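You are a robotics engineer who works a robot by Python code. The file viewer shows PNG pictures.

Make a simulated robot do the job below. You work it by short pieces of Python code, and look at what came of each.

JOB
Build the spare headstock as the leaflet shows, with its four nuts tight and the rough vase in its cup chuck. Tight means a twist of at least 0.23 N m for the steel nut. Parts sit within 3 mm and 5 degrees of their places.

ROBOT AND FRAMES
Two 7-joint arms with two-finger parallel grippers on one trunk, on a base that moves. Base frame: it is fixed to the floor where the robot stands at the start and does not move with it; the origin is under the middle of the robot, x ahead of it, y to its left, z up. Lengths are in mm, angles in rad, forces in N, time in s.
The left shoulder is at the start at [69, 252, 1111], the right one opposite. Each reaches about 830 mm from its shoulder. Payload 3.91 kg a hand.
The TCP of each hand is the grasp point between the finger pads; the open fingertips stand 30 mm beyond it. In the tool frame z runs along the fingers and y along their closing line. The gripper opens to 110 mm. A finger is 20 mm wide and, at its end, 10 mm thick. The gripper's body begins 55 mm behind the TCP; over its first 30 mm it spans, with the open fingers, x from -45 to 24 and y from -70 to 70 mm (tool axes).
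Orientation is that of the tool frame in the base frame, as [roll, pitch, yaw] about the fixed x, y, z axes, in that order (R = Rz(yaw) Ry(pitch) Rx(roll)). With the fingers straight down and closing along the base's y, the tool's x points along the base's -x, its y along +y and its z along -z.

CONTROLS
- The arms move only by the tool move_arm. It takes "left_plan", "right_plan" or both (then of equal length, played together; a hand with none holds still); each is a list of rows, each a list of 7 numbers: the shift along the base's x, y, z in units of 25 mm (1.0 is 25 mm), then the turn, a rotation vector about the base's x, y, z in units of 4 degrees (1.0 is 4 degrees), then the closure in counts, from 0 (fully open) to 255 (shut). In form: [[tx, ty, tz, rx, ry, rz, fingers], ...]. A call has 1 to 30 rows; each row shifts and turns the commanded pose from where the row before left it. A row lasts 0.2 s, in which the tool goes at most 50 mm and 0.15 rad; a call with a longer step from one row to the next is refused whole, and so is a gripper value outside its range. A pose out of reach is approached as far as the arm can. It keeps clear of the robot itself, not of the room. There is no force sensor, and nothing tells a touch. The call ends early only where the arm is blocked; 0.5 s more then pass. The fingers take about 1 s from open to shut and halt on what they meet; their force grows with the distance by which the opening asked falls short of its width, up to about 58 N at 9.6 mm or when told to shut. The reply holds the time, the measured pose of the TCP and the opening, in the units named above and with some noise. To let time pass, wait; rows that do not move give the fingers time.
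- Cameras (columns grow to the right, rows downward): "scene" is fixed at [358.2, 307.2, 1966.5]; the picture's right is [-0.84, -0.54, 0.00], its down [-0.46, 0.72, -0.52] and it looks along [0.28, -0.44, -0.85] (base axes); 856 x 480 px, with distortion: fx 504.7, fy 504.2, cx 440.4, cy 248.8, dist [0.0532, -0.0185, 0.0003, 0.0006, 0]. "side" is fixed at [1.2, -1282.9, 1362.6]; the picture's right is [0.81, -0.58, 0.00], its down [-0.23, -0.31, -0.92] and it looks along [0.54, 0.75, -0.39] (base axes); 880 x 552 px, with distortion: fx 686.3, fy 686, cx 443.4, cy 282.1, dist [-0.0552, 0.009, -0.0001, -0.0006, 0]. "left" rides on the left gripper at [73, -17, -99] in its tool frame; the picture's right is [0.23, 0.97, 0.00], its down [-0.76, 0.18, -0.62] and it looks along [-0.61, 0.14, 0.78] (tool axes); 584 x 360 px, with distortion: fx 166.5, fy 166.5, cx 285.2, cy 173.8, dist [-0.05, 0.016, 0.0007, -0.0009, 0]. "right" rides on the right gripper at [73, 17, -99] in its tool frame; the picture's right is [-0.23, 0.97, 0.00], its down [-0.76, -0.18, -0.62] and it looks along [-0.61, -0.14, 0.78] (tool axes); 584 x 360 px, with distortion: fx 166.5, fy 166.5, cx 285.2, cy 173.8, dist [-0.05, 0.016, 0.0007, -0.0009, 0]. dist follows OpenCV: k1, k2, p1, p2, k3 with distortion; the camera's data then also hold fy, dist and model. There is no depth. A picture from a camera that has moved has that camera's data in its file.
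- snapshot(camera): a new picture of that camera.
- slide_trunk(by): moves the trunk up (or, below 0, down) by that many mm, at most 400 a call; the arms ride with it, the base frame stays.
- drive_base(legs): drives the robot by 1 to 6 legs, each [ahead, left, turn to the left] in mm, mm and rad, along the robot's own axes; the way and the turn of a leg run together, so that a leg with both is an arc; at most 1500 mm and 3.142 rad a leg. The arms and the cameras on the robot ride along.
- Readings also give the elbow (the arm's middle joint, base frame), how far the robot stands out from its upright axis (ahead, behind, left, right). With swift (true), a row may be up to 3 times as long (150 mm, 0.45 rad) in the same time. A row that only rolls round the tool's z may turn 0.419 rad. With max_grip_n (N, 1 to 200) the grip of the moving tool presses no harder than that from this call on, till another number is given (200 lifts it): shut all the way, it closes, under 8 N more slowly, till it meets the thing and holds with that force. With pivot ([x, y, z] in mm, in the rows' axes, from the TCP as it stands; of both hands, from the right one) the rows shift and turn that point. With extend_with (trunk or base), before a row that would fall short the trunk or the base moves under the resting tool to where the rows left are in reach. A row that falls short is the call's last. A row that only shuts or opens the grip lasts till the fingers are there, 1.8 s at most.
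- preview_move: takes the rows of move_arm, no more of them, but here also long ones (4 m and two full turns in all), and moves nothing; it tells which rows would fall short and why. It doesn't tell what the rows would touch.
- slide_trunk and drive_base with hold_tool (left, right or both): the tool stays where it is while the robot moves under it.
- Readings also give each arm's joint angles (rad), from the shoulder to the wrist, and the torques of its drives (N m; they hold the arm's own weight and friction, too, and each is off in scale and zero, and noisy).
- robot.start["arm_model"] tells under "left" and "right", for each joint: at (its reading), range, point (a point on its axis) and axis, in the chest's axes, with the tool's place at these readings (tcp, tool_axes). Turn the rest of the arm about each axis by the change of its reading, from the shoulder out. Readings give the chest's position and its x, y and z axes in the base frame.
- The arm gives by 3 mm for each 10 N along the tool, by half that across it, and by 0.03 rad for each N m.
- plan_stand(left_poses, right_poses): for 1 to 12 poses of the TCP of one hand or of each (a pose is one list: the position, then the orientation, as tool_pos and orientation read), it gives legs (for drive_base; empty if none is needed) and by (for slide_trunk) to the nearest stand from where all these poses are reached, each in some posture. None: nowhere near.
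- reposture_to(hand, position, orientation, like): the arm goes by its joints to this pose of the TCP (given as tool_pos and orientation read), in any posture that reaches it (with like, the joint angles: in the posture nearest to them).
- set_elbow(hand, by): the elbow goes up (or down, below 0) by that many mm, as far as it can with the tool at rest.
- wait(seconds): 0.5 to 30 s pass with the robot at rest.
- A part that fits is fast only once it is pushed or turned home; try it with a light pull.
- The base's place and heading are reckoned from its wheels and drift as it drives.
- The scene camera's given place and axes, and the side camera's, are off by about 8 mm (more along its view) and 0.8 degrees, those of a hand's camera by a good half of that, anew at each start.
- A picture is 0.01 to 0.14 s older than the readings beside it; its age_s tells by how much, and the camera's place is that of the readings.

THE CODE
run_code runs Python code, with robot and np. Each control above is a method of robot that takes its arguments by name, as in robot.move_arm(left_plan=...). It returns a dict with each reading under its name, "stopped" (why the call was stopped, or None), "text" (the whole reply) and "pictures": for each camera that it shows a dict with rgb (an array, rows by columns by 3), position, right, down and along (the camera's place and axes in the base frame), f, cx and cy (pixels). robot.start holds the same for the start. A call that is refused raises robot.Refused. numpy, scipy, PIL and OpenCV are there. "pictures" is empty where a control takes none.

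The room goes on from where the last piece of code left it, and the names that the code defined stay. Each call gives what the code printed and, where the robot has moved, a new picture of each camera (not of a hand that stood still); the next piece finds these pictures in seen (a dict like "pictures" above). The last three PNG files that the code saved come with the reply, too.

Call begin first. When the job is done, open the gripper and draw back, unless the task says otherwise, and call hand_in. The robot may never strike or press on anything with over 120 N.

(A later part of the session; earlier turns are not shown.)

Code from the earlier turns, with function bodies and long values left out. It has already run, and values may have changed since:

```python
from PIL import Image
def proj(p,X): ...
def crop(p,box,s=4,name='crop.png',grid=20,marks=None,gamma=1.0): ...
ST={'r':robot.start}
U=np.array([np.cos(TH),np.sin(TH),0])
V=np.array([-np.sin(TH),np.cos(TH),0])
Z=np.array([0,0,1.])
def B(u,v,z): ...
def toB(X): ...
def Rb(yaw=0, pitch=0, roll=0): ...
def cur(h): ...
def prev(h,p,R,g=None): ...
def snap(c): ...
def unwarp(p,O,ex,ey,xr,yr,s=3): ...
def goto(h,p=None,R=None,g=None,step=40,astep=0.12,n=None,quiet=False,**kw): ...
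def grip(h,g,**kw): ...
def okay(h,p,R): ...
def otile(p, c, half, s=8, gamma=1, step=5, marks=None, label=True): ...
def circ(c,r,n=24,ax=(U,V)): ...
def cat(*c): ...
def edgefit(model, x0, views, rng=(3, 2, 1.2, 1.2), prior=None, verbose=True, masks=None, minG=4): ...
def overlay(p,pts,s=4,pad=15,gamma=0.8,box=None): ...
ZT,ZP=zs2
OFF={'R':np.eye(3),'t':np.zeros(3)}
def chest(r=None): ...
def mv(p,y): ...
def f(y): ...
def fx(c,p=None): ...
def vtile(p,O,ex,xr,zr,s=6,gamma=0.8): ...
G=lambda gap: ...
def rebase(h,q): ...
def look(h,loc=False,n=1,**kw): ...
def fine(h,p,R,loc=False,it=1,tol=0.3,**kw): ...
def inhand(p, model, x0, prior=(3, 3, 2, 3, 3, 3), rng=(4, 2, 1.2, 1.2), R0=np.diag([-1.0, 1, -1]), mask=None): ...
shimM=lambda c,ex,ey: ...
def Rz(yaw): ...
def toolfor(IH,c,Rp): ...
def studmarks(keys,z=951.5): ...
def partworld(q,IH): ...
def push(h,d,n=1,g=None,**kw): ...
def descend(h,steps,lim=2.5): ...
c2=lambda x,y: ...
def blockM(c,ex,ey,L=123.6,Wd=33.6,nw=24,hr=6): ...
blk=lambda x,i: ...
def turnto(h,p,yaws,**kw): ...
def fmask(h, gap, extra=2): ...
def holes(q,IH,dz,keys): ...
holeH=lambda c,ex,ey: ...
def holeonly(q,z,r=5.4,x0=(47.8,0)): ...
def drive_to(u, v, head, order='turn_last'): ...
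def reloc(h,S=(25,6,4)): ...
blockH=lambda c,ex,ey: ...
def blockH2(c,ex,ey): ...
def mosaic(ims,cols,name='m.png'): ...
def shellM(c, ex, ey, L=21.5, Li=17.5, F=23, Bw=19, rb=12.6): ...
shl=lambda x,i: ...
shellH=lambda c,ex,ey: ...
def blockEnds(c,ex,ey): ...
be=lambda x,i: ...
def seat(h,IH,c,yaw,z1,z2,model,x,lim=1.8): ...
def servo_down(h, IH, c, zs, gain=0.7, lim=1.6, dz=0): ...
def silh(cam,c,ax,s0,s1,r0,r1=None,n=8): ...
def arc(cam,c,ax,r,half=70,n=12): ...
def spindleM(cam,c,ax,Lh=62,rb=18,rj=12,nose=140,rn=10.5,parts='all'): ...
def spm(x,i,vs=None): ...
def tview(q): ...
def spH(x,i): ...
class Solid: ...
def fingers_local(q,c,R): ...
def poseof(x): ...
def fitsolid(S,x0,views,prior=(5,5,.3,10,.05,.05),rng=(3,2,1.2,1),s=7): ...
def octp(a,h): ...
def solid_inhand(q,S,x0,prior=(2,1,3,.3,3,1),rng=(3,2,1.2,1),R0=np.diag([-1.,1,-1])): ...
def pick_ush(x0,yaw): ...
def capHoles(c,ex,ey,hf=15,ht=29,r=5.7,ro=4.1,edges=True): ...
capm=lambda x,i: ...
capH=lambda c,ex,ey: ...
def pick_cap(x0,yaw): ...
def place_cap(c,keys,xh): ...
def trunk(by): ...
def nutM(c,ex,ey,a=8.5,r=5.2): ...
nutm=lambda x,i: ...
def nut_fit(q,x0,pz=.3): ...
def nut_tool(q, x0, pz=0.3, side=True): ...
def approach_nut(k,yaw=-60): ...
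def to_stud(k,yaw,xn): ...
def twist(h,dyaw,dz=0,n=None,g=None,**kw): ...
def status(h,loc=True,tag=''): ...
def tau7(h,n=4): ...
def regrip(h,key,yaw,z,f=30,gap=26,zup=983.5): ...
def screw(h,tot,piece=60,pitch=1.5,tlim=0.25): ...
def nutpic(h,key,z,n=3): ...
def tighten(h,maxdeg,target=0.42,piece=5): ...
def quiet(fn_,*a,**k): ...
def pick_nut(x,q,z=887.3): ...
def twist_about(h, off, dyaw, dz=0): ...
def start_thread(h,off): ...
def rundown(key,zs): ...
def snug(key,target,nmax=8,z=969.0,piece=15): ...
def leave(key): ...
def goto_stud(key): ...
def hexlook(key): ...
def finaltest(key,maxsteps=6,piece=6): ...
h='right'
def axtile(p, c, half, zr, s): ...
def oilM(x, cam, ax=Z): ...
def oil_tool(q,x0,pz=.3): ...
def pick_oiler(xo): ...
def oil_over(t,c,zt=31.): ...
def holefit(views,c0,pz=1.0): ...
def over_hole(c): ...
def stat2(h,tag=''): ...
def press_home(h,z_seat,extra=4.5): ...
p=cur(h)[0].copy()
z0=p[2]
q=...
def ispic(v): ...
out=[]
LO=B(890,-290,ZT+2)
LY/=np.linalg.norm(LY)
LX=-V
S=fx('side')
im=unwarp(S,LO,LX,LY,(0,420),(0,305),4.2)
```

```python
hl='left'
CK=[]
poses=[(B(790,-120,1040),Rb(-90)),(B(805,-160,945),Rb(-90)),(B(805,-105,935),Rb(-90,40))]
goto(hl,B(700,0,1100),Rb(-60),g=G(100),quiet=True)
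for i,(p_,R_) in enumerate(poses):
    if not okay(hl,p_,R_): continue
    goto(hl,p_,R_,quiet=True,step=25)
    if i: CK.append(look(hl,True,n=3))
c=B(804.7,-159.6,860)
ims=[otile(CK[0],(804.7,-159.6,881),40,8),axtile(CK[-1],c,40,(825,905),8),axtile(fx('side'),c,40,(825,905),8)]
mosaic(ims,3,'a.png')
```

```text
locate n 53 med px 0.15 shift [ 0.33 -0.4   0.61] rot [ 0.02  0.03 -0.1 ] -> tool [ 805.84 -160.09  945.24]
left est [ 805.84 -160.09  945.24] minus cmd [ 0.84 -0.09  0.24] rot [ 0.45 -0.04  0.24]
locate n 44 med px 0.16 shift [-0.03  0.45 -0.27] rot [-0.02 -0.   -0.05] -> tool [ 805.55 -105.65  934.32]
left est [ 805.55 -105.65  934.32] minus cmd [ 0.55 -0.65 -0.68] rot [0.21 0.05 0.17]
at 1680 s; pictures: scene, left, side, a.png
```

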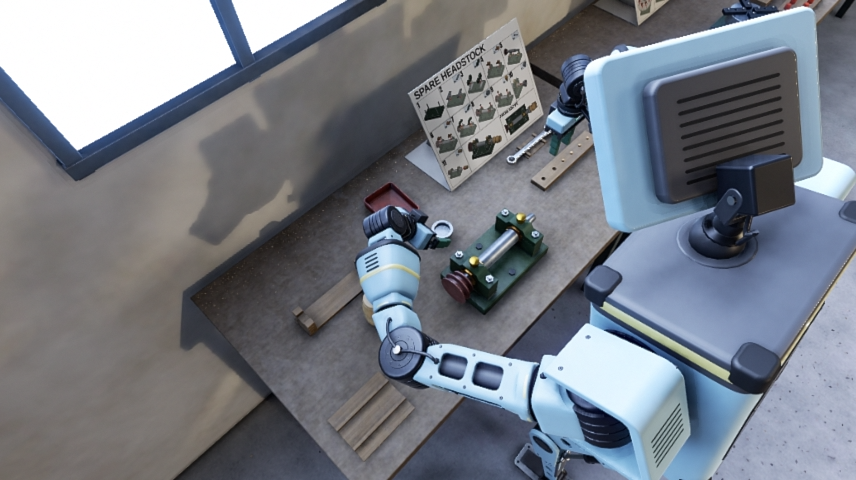

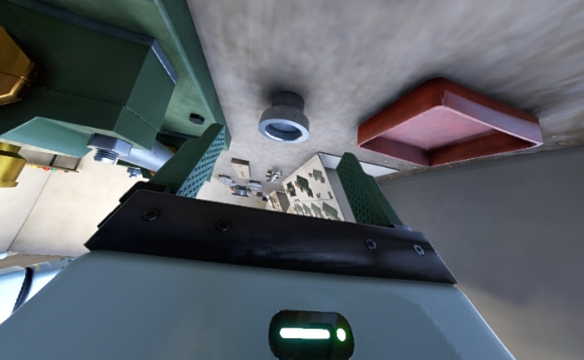

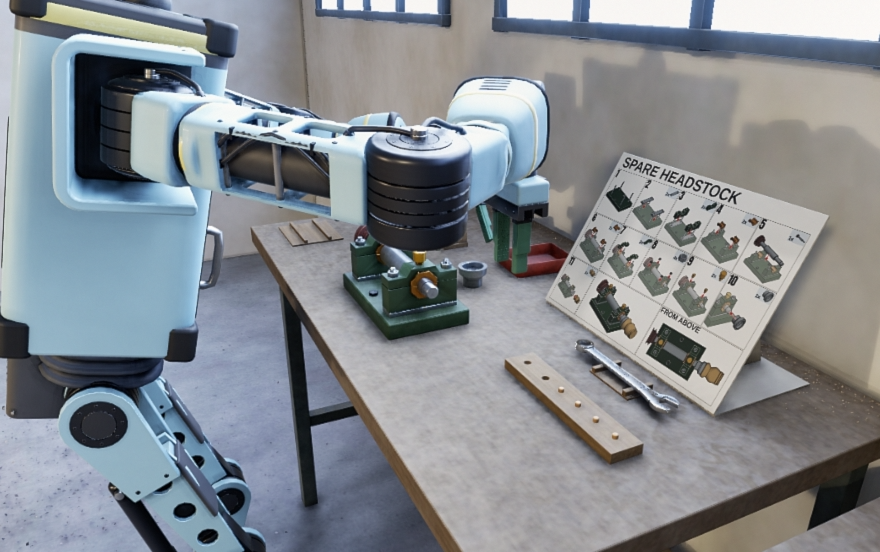

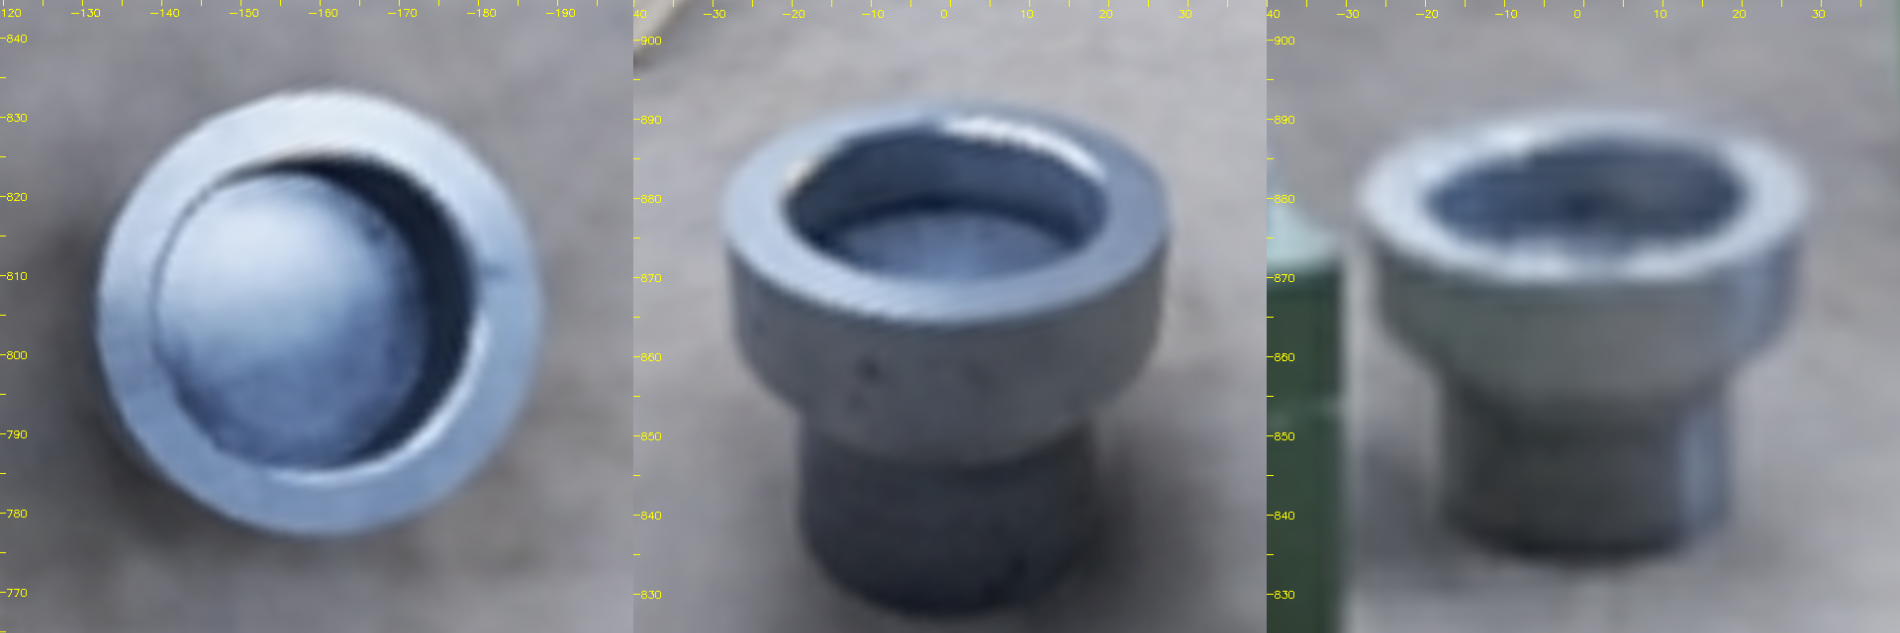

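```python
def arcside(cam,c,ax,r,sign=1,span=70,n=10):
    w=cam-c;w=w-ax*(w@ax);w=w/np.linalg.norm(w)*sign;t=np.cross(ax,w);a=np.radians(np.linspace(-span,span,n))
    return c+r*(np.cos(a)[:,None]*w+np.sin(a)[:,None]*t),-np.sin(a)[:,None]*w+np.cos(a)[:,None]*t
def perp(ax):
    e=np.cross(ax,[0.3,0.5,0.81]);e/=np.linalg.norm(e);return e,np.cross(ax,e)
def chuckM(cam,c,ax,P,side=True):
    # c: centre of cup face, ax: towards the neck. P: ro, ri, hcup, rneck, H
    o=[circ(c,P[0],32,perp(ax)),circ(c,P[1],24,perp(ax))]
    if side: o+=[arcside(cam,c+ax*P[2],ax,P[0],span=60),arcside(cam,c+ax*P[4],ax,P[3],span=60),silh(cam,c,ax,30,38,P[3],n=3)]
    return cat(*o)
def cm(x,i): return chuckM(CK[i]['position'],B(*x[:3]),-Z,[x[3],x[4],x[5],x[6],x[2]-ZT],side=i>0)
xck=edgefit(cm,[805,-159.6,881,28,20.3,14,19],CK,prior=[3,3,2,2,2,3,2],rng=(3,2,1.2,1))
ims=[overlay(CK[i],cm(xck,i)[0],10,10) for i in range(2)]
goto(hl,B(790,-105,1040),Rb(-90,10),quiet=True,step=25)
VV=[]
goto(hl,B(756,113,1040),Rb(0),quiet=True,step=30)
goto(hl,B(756,113,1000),Rb(0),quiet=True,step=20);VV.append(look(hl,False,n=3))
goto(hl,B(756,113,1000),Rb(-90),quiet=True,step=20);VV.append(look(hl,False,n=3))
c=B(756.5,113,890)
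ims+=[otile(VV[0],(756.5,113,942.5),45,7),otile(VV[1],(756.5,113,942.5),45,7),axtile(fx('side'),c,45,(825,960),5),axtile(fx('scene'),c,45,(825,960),5)]
mosaic(ims,3,'a.png')
```

```text
fit [ 805.31 -160.21  880.16   28.03   20.18   12.75   18.46] used 127 / 138 med px 0.13
left est [755.77 111.77 998.11] minus cmd [-0.23 -1.23 -1.89] rot [ 0.    0.23 -0.  ]
left est [ 755.38  112.57 1000.15] minus cmd [-0.62 -0.43  0.15] rot [0.23 0.04 0.03]
at 1689 s; pictures: scene, left, side, a.png
```

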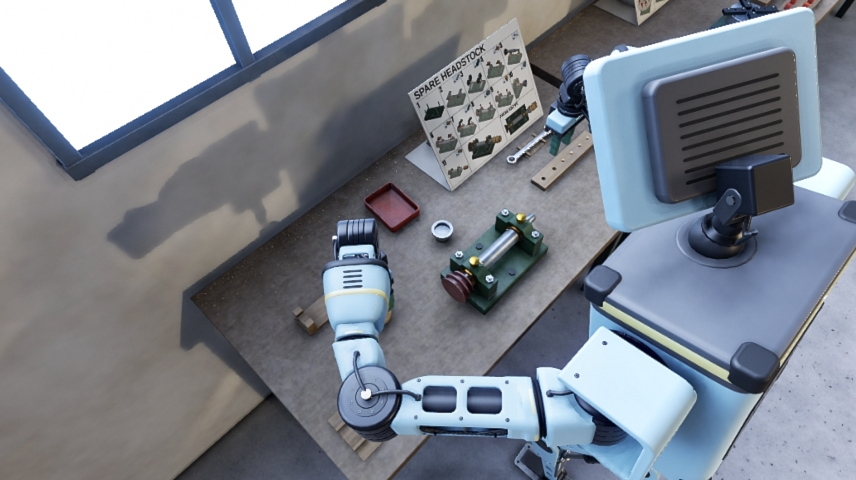

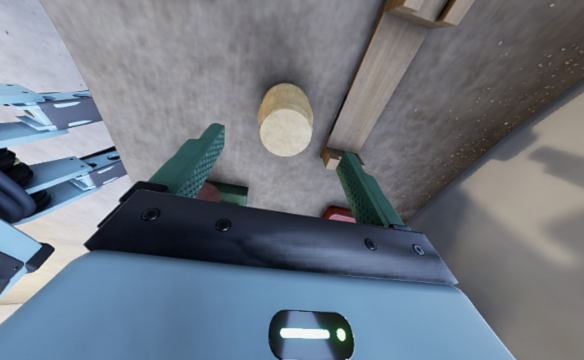

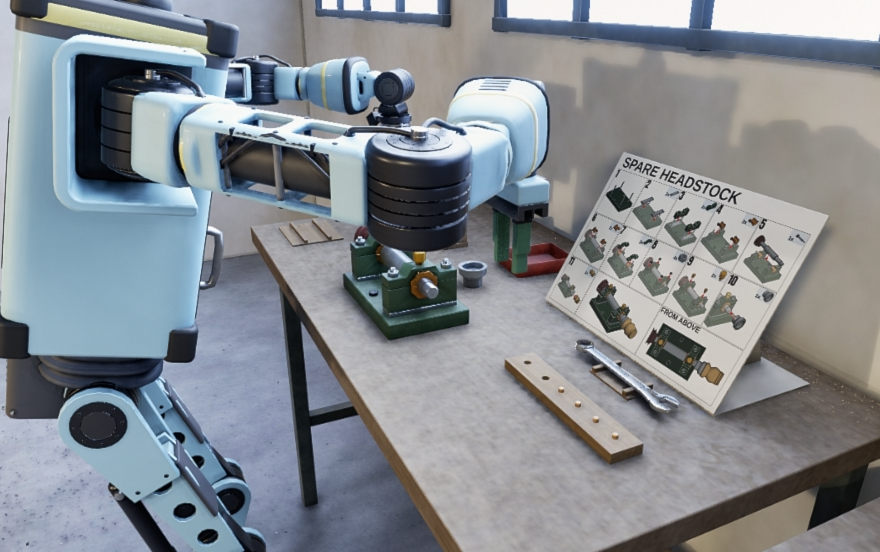

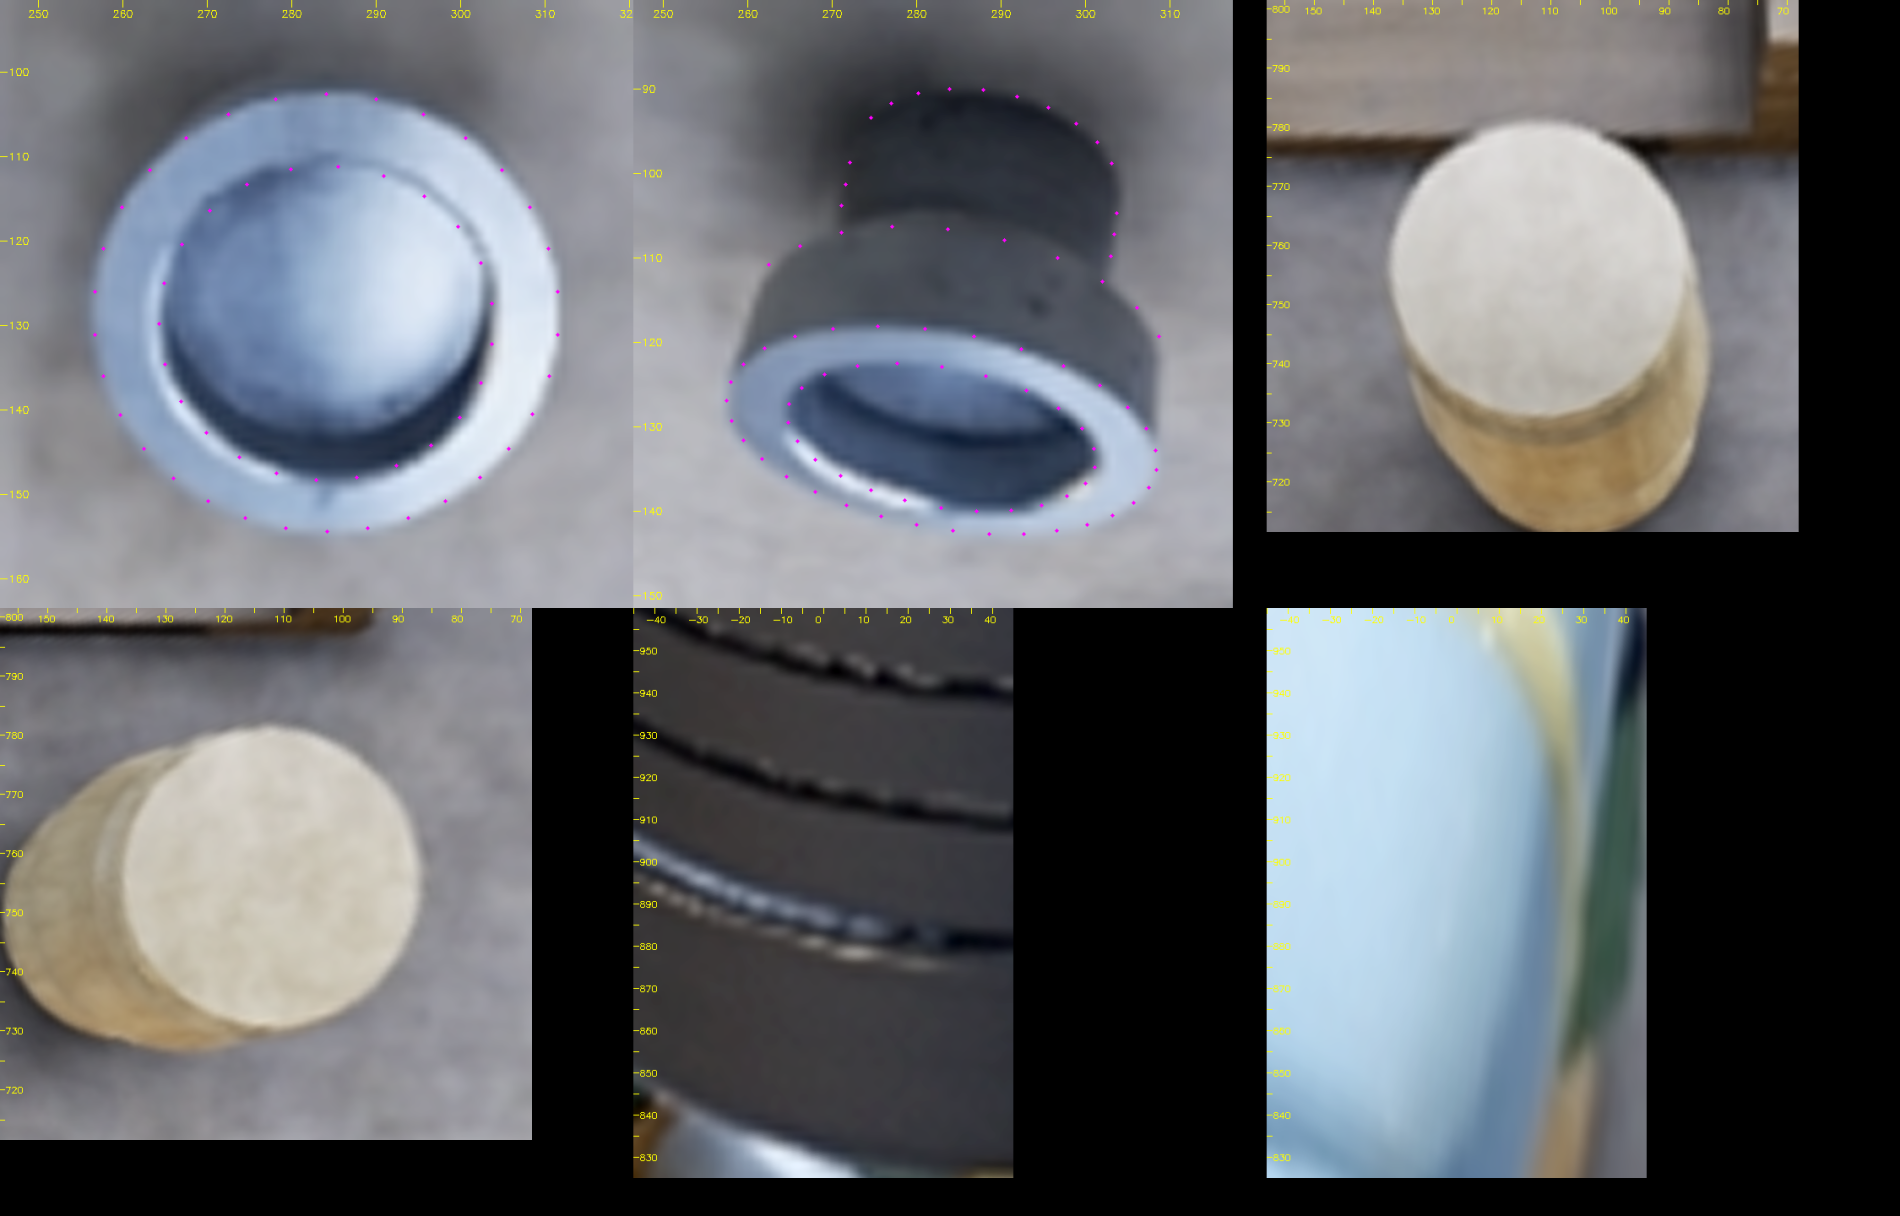

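```python
goto(hl,B(740,113,1030),Rb(0),quiet=True,step=25)
goto(hl,B(660,113,1020),Rb(0,20),quiet=True,step=25)
if okay(hl,B(670,113,935),Rb(0,50)):
    goto(hl,B(670,113,935),Rb(0,50),quiet=True,step=15);VV.append(look(hl,False,n=3))
c=B(756,112.2,890)
mosaic([axtile(VV[-1],c,45,(825,960),9)],1,'a.png')
```

```text
left est [669.4  113.03 932.08] minus cmd [-0.6   0.03 -2.92] rot [0.04 0.39 0.31]
at 1696 s; pictures: scene, left, side, a.png
```

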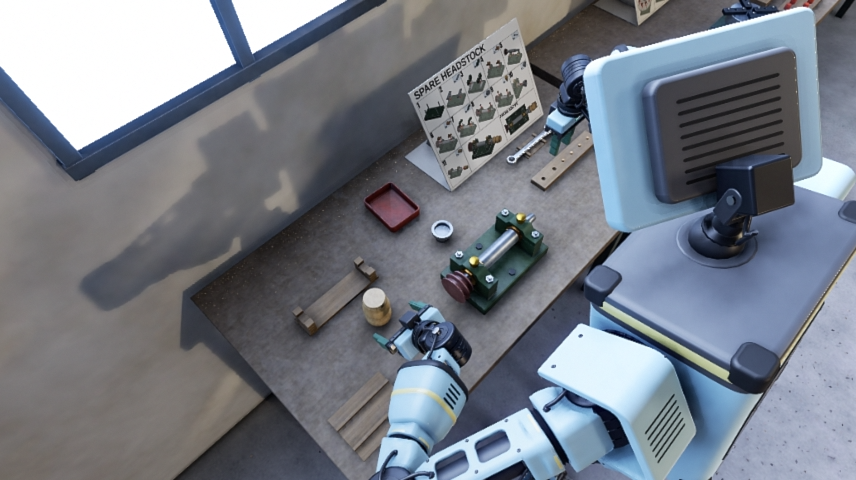

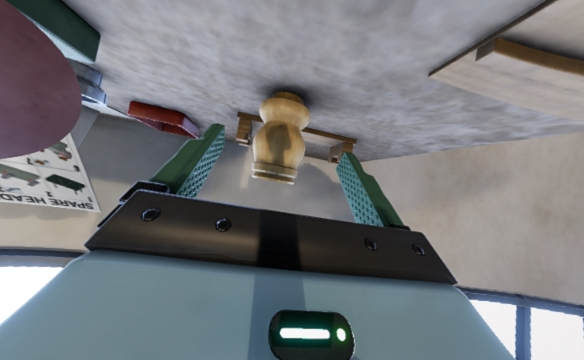

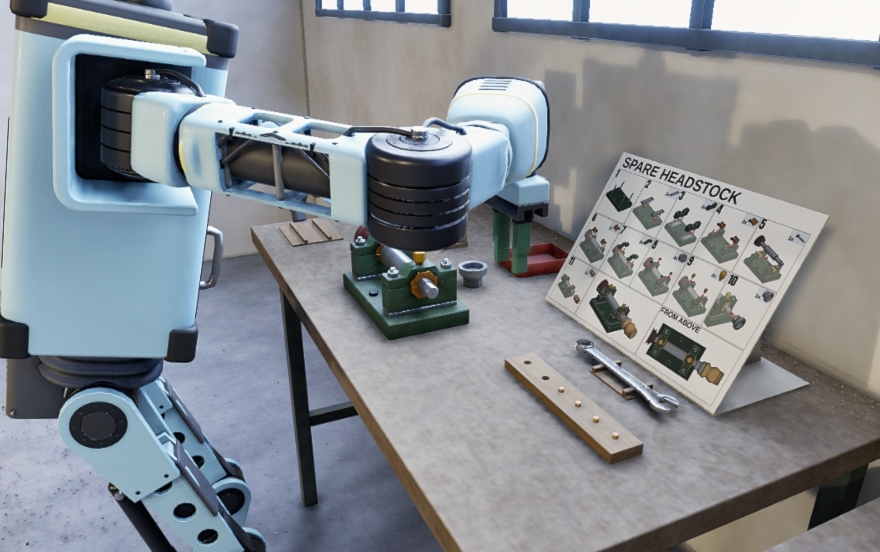

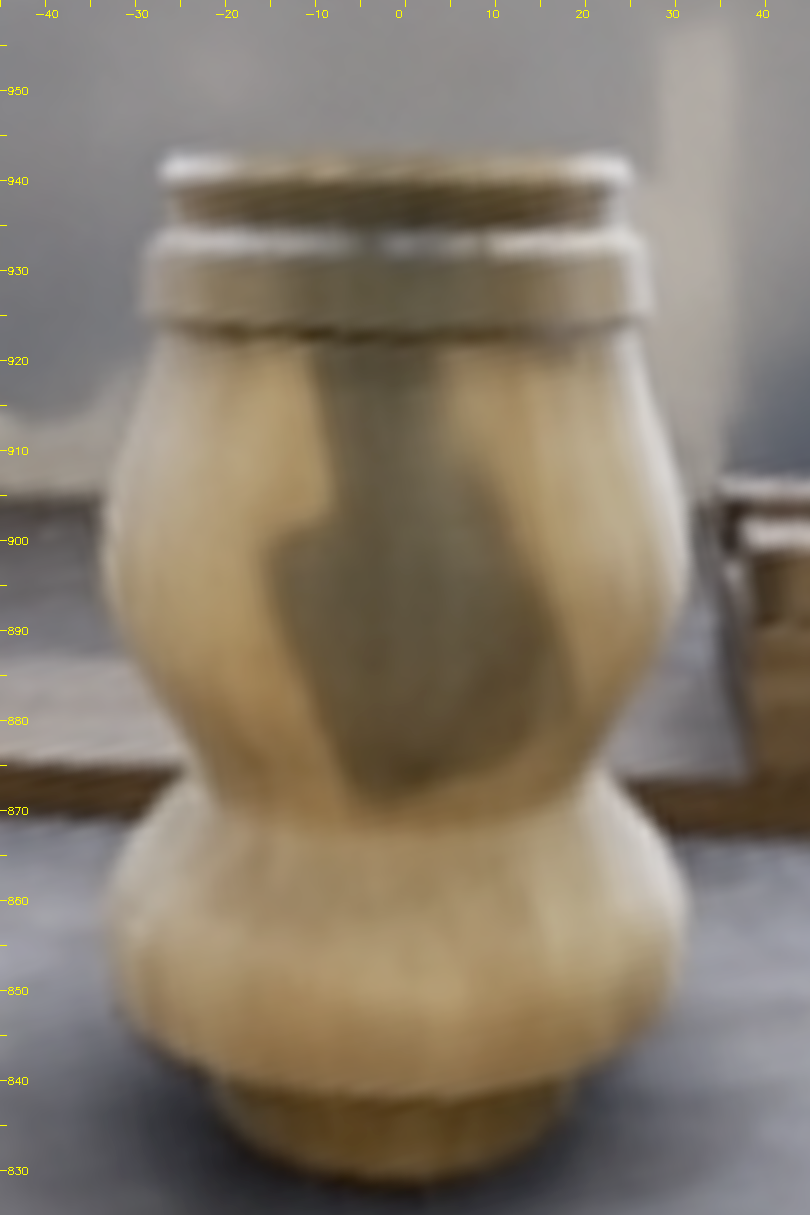

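```python
goto(hl,B(660,113,1030),Rb(0,20),quiet=True,step=25)
goto(hl,B(620,150,1100),Rb(0),quiet=True,step=30)
h='right'
NVs=[]
goto(h,B(648,-380,1030),Rb(0),quiet=True,g=G(80))
goto(h,B(648,-335,1005),Rb(0),quiet=True,step=20);NVs.append(look(h,True,n=3))
goto(h,B(648,-400,1040),Rb(-90),quiet=True)
print(ST['r']['right_joint angles'])
RH=Rb(-90,-90);print(toB(RH[:,0]),toB(RH[:,1]),toB(RH[:,2]))
prev(h,B(648,-420,1020),RH)
```

```text
locate n 153 med px 0.09 shift [-0.27  0.7  -0.21] rot [-0.   -0.05 -0.12] -> tool [ 648.3  -333.83 1005.44]
right est [ 648.3  -333.83 1005.44] minus cmd [0.3  1.17 0.44] rot [-0.03 -0.43 -0.1 ]
[1.574, 0.834, -1.279, 2.032, -1.674, 1.745, -0.41]
[0. 0. 1.] [ 1. -0.  0.] [ 0.  1. -0.]
every row is in reach
at 1704 s; pictures: scene, right, left, side
```

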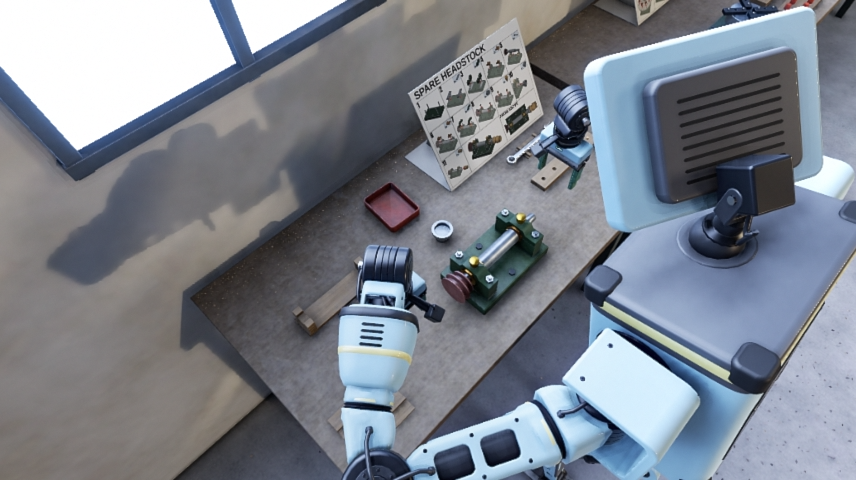

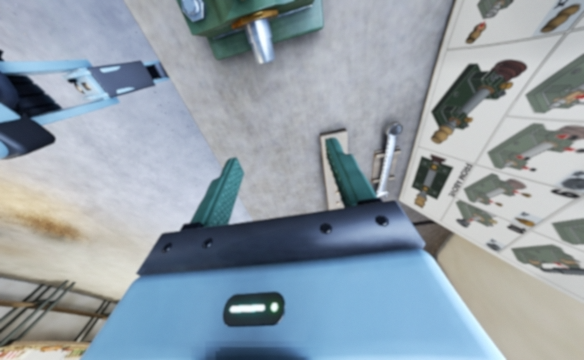

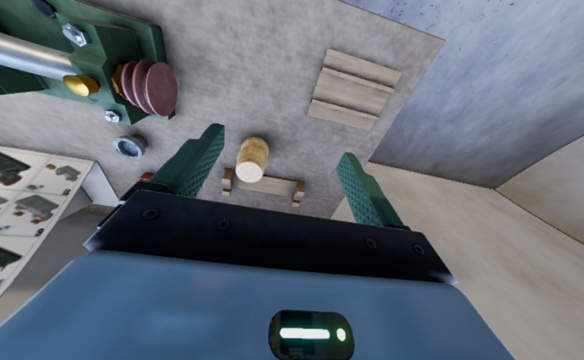

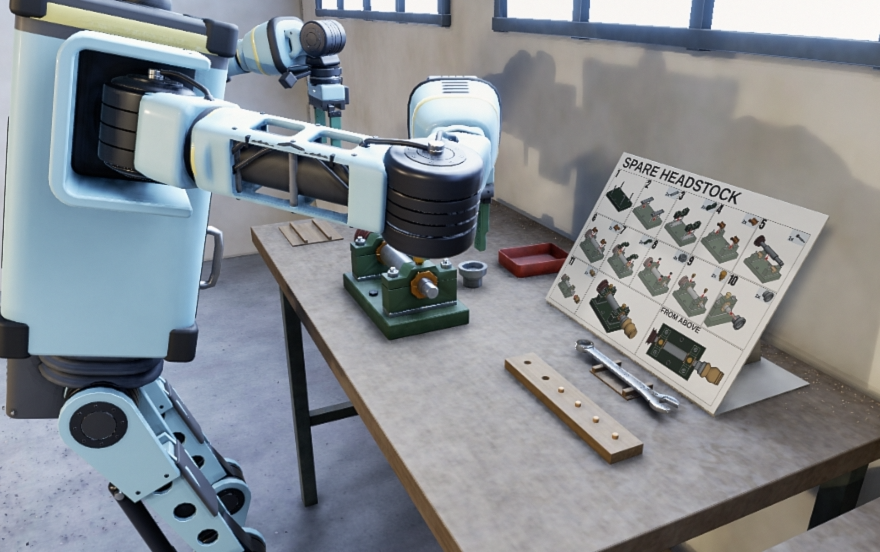

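```python
def armrep(h):
    r=ST['r'];print('q',r[h+'_joint angles'],'elbow',toB(OFF['R']@np.array(r[h+'_elbow'])+OFF['t']))
goto(h,B(648,-420,1030),RH,quiet=True,astep=0.08);armrep(h)
goto(h,B(648,-420,980),RH,step=15);armrep(h)
```

```text
q [0.771, 1.075, -0.794, 1.688, -0.391, 1.121, -1.724] elbow [ 366.78 -718.5  1087.6 ]
right at [ 649.81 -421.42  980.  ] err [ 1.81 -1.42 -0.  ] rot err deg [-0.38  0.09  0.32] gap 80.1
q [0.723, 1.005, -0.812, 1.578, -0.424, 1.169, -1.815] elbow [ 364.17 -706.58 1064.  ]
at 1710 s; pictures: scene, right, side
```

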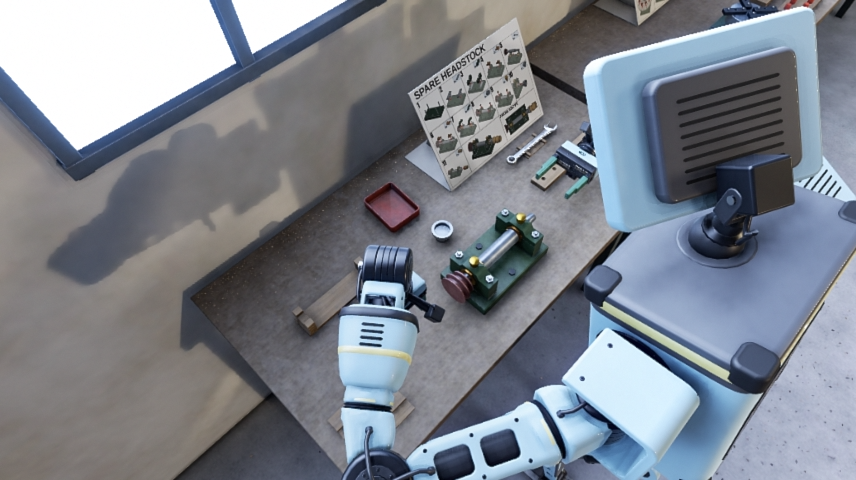

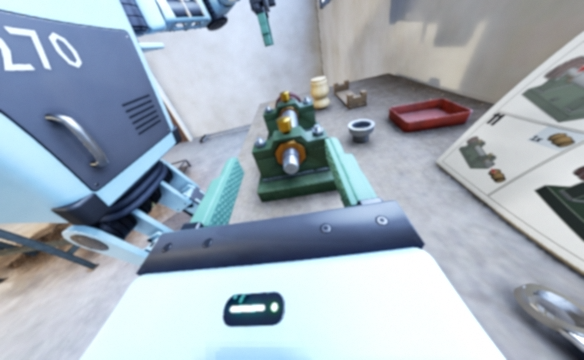

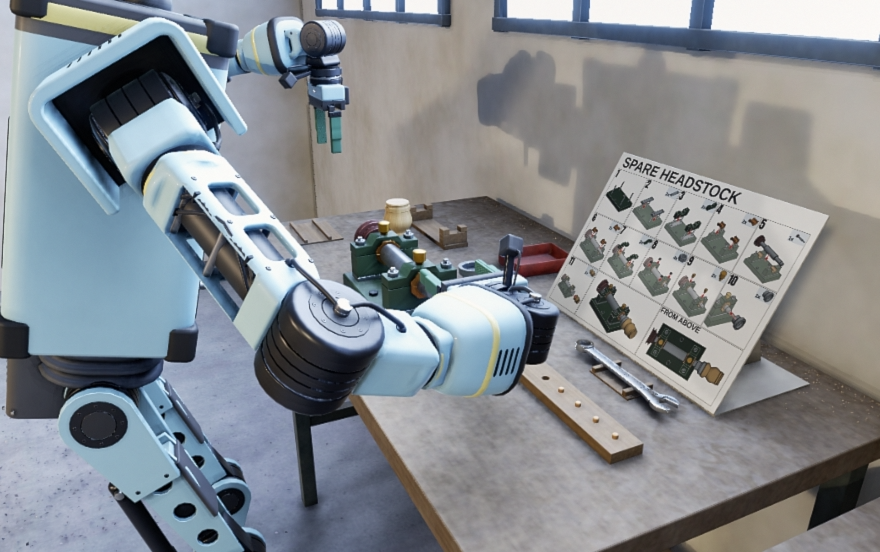

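```python
q=look(h,True,n=3);NVs.append(q)
for z in (950,930,920):
    goto(h,B(648,-410,z),RH,step=10)
armrep(h);print(ST['r']['right_joint torques'])
q=look(h,True,n=3);NVs.append(q)
goto(h,B(648,-375,920),RH,step=10);q=look(h,True,n=3);NVs.append(q)
ims=[]
for v in NVs:
    c=proj(v,B(647.5,-322,920)[None])[0]
    ims.append(crop(v,(c[0]-28,c[1]-28,c[0]+28,c[1]+28),10,None))
mosaic(ims,4,'a.png')
```

```text
locate n 28 med px 0.11 shift [ 0.15  0.61 -0.01] rot [ 0.09 -0.02 -0.04] -> tool [ 649.17 -419.8   980.66]
right est [ 649.17 -419.8   980.66] minus cmd [1.17 0.2  0.66] rot [-0.36  0.04  0.16]
right at [ 648.08 -410.96  950.2 ] err [ 0.08 -0.96  0.2 ] rot err deg [-0.44  0.09  0.09] gap 80.1
right at [ 649.32 -411.65  930.4 ] err [ 1.32 -1.65  0.4 ] rot err deg [-0.43  0.12  0.26] gap 80.1
right at [ 649.32 -410.53  921.6 ] err [ 1.32 -0.53  1.6 ] rot err deg [-0.5   0.06  0.15] gap 80.1
q [0.7, 0.899, -0.862, 1.428, -0.457, 1.211, -1.923] elbow [ 373.1  -683.37 1039.1 ]
[11.72, 7.63, 5.66, 4.36, 0.81, 0.54, -0.11]
locate n 61 med px 0.15 shift [ 0.29  1.63 -0.42] rot [ 0.04 -0.06 -0.06] -> tool [ 648.91 -409.17  921.78]
right est [ 648.91 -409.17  921.78] minus cmd [0.91 0.83 1.78] rot [-0.39  0.07  0.1 ]
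right at [ 649.26 -374.44  921.7 ] err [1.26 0.56 1.7 ] rot err deg [-0.44  0.07  0.2 ] gap 80.1
locate n 44 med px 0.15 shift [-0.2   1.15 -0.1 ] rot [0.04 0.   0.03] -> tool [ 648.85 -373.65  921.79]
right est [ 648.85 -373.65  921.79] minus cmd [0.85 1.35 1.79] rot [-0.5   0.07  0.09]
at 1715 s; pictures: scene, right, side, a.png
```

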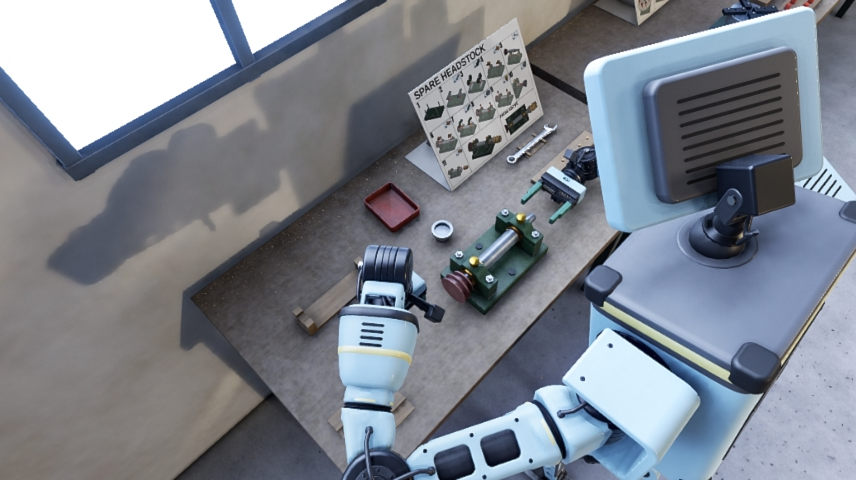

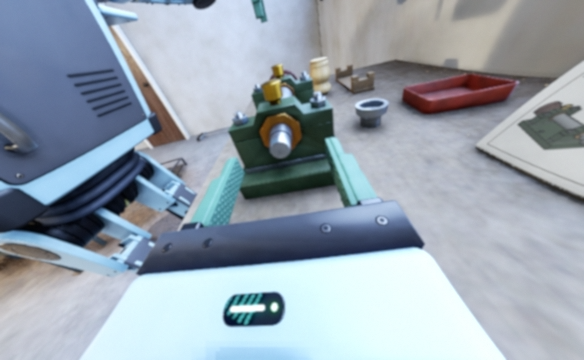

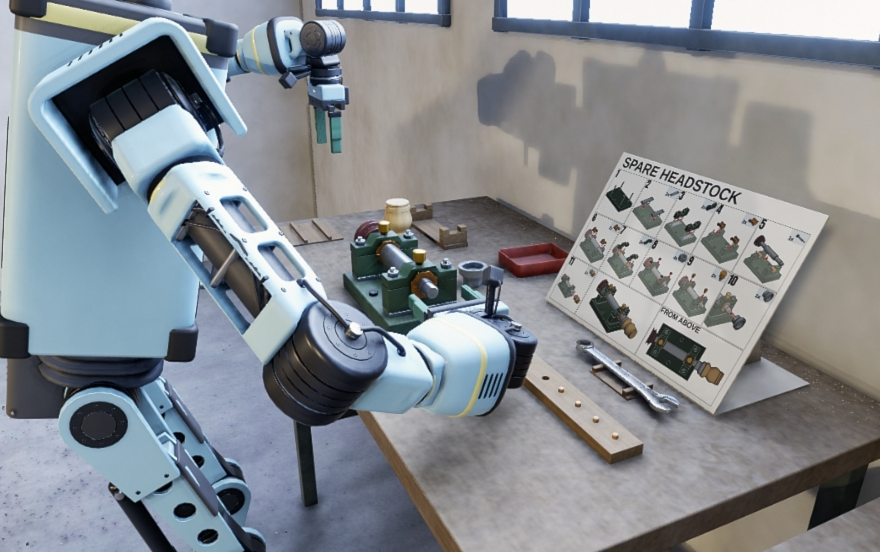

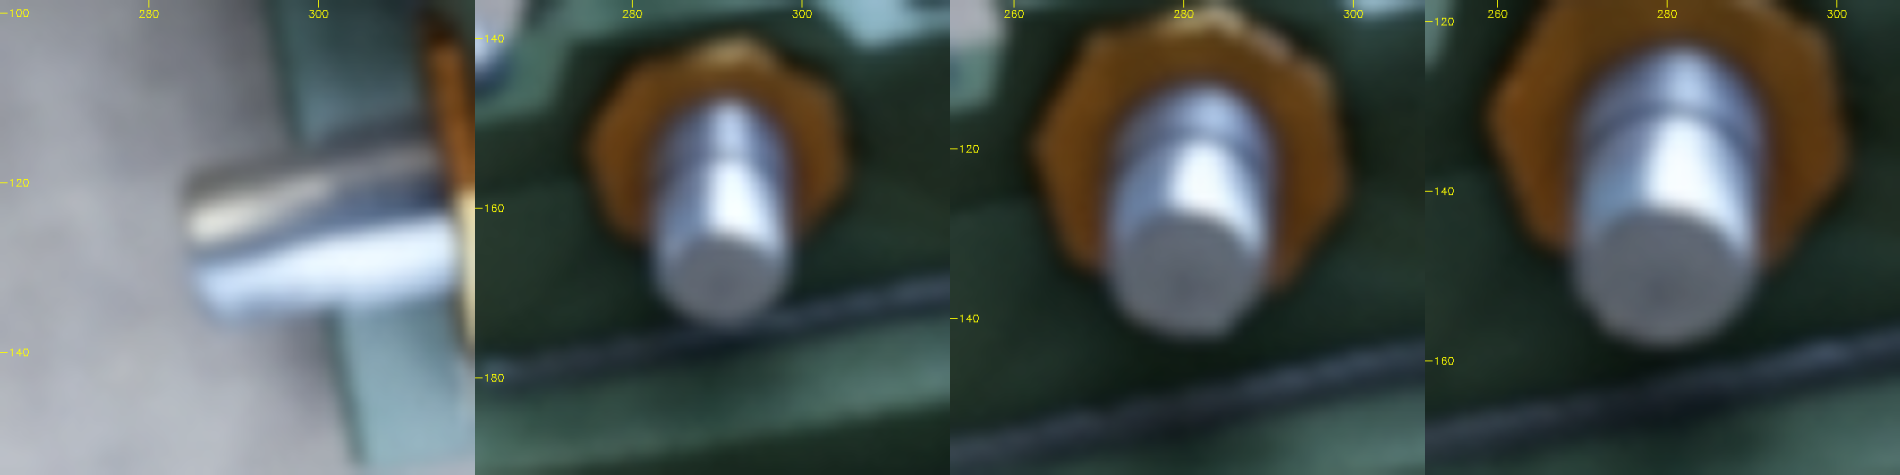

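```python
for z in (930,924,920,917,920):
    goto(h,B(648,-375,z),RH,step=10,quiet=True);q=stat2(h,'z%d'%z)
def noseM(x,cam):
    c=B(x[0],x[1],x[2]);return cat(circ(c,x[3],20,(U,Z)),silh(cam,c,V,2,16,x[4],n=5))
def nm(x,i):
    cam=NVs[i]['position']
    if i==0:
        c=B(*x[:3]);return cat(arcside(cam,c,V,x[3],span=70),silh(cam,c,V,2,16,x[4],n=5))
    return noseM(x,cam)
xn_=edgefit(nm,[647.5,-330,920,10.3,10.8],NVs,prior=[3,3,3,1,1],rng=(2,1.2,1))
ims=[overlay(v,nm(xn_,i)[0],12,12) for i,v in enumerate(NVs)]
S=snap('side');ims.append(crop(S,(400,290,560,450),4,None))
mosaic(ims,3,'a.png')
```

```text
z930 tool [ 648.41 -373.26  931.4 ] lag [0.41 1.74 1.4 ] tau [12.13, 6.6, 5.77, 4.63, 0.83, 0.41, -0.1]
z924 tool [ 648.23 -373.32  925.92] lag [0.23 1.68 1.92] tau [12.58, 7.78, 5.58, 4.97, 0.84, 0.38, -0.04]
z920 tool [ 649.11 -374.52  921.11] lag [1.11 0.48 1.11] tau [12.17, 6.71, 5.77, 5.05, 0.83, 0.39, -0.03]
z917 tool [ 649.03 -373.96  917.85] lag [1.03 1.04 0.85] tau [12.52, 7.05, 5.57, 4.74, 0.84, 0.4, -0.07]
z920 tool [ 649.   -374.2   921.17] lag [1.   0.8  1.17] tau [12.3, 7.0, 5.74, 4.85, 0.87, 0.41, -0.09]
fit [ 646.32 -328.31  918.5     9.68   11.25] used 97 / 110 med px 0.23
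at 1720 s; pictures: scene, side, a.png
```

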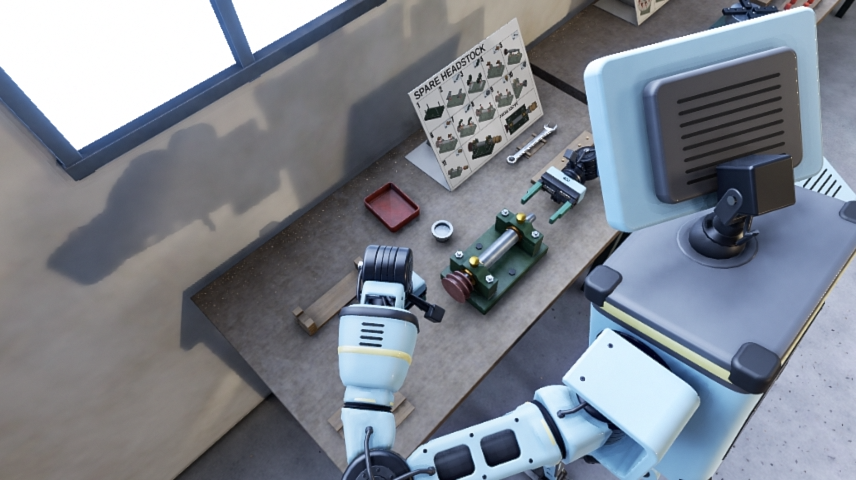

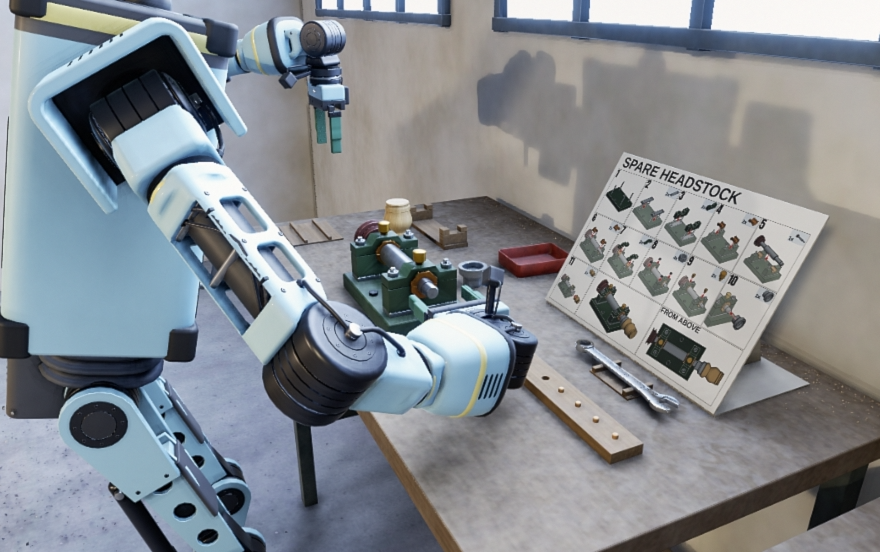

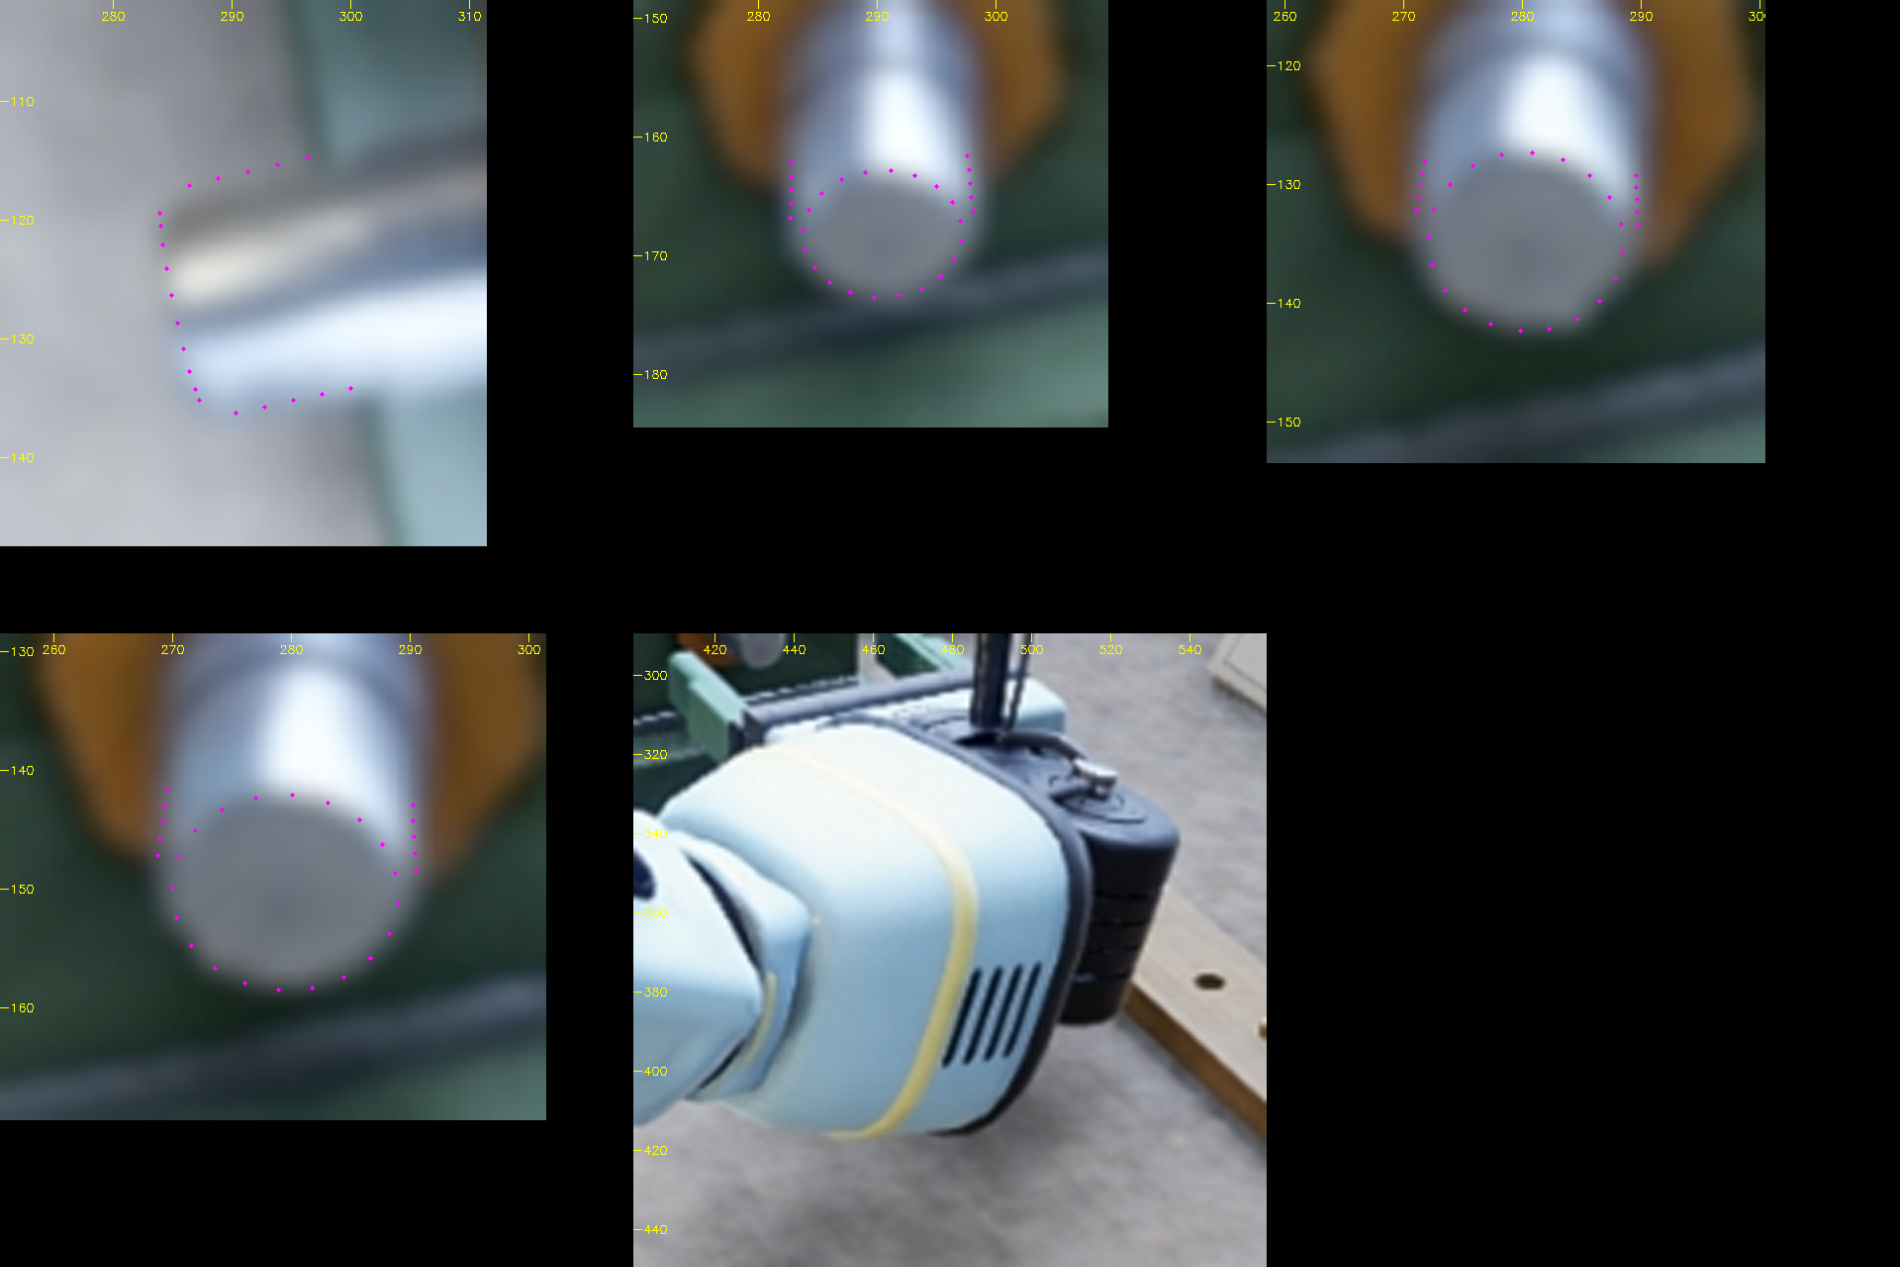

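```python
goto(h,B(648,-420,930),RH,step=20,quiet=True)
goto(h,B(648,-420,1040),RH,step=25,quiet=True)
goto(h,B(660,-420,1040),Rb(-90),astep=0.1,quiet=True);armrep(h)
print(okay(h,B(805.3,-160.2,1030),Rb(-90)))
goto(h,B(790,-180,1040),Rb(-90),step=30,quiet=True);armrep(h)
prev(h,B(805.3,-160.2,885),Rb(-90));print(toB(np.array(chest()[0])) if callable(chest) else '')
```

```text
q [1.587, 0.871, -1.283, 1.988, -1.669, 1.737, -0.485] elbow [ 493.   -674.03 1182.  ]
True
q [1.712, 0.019, -1.367, 1.016, -1.772, 1.691, -0.6] elbow [ 593.06 -414.83 1201.4 ]
every row is in reach
[ 242.28 -184.03 1236.1 ]
at 1729 s; pictures: scene, right, side
```

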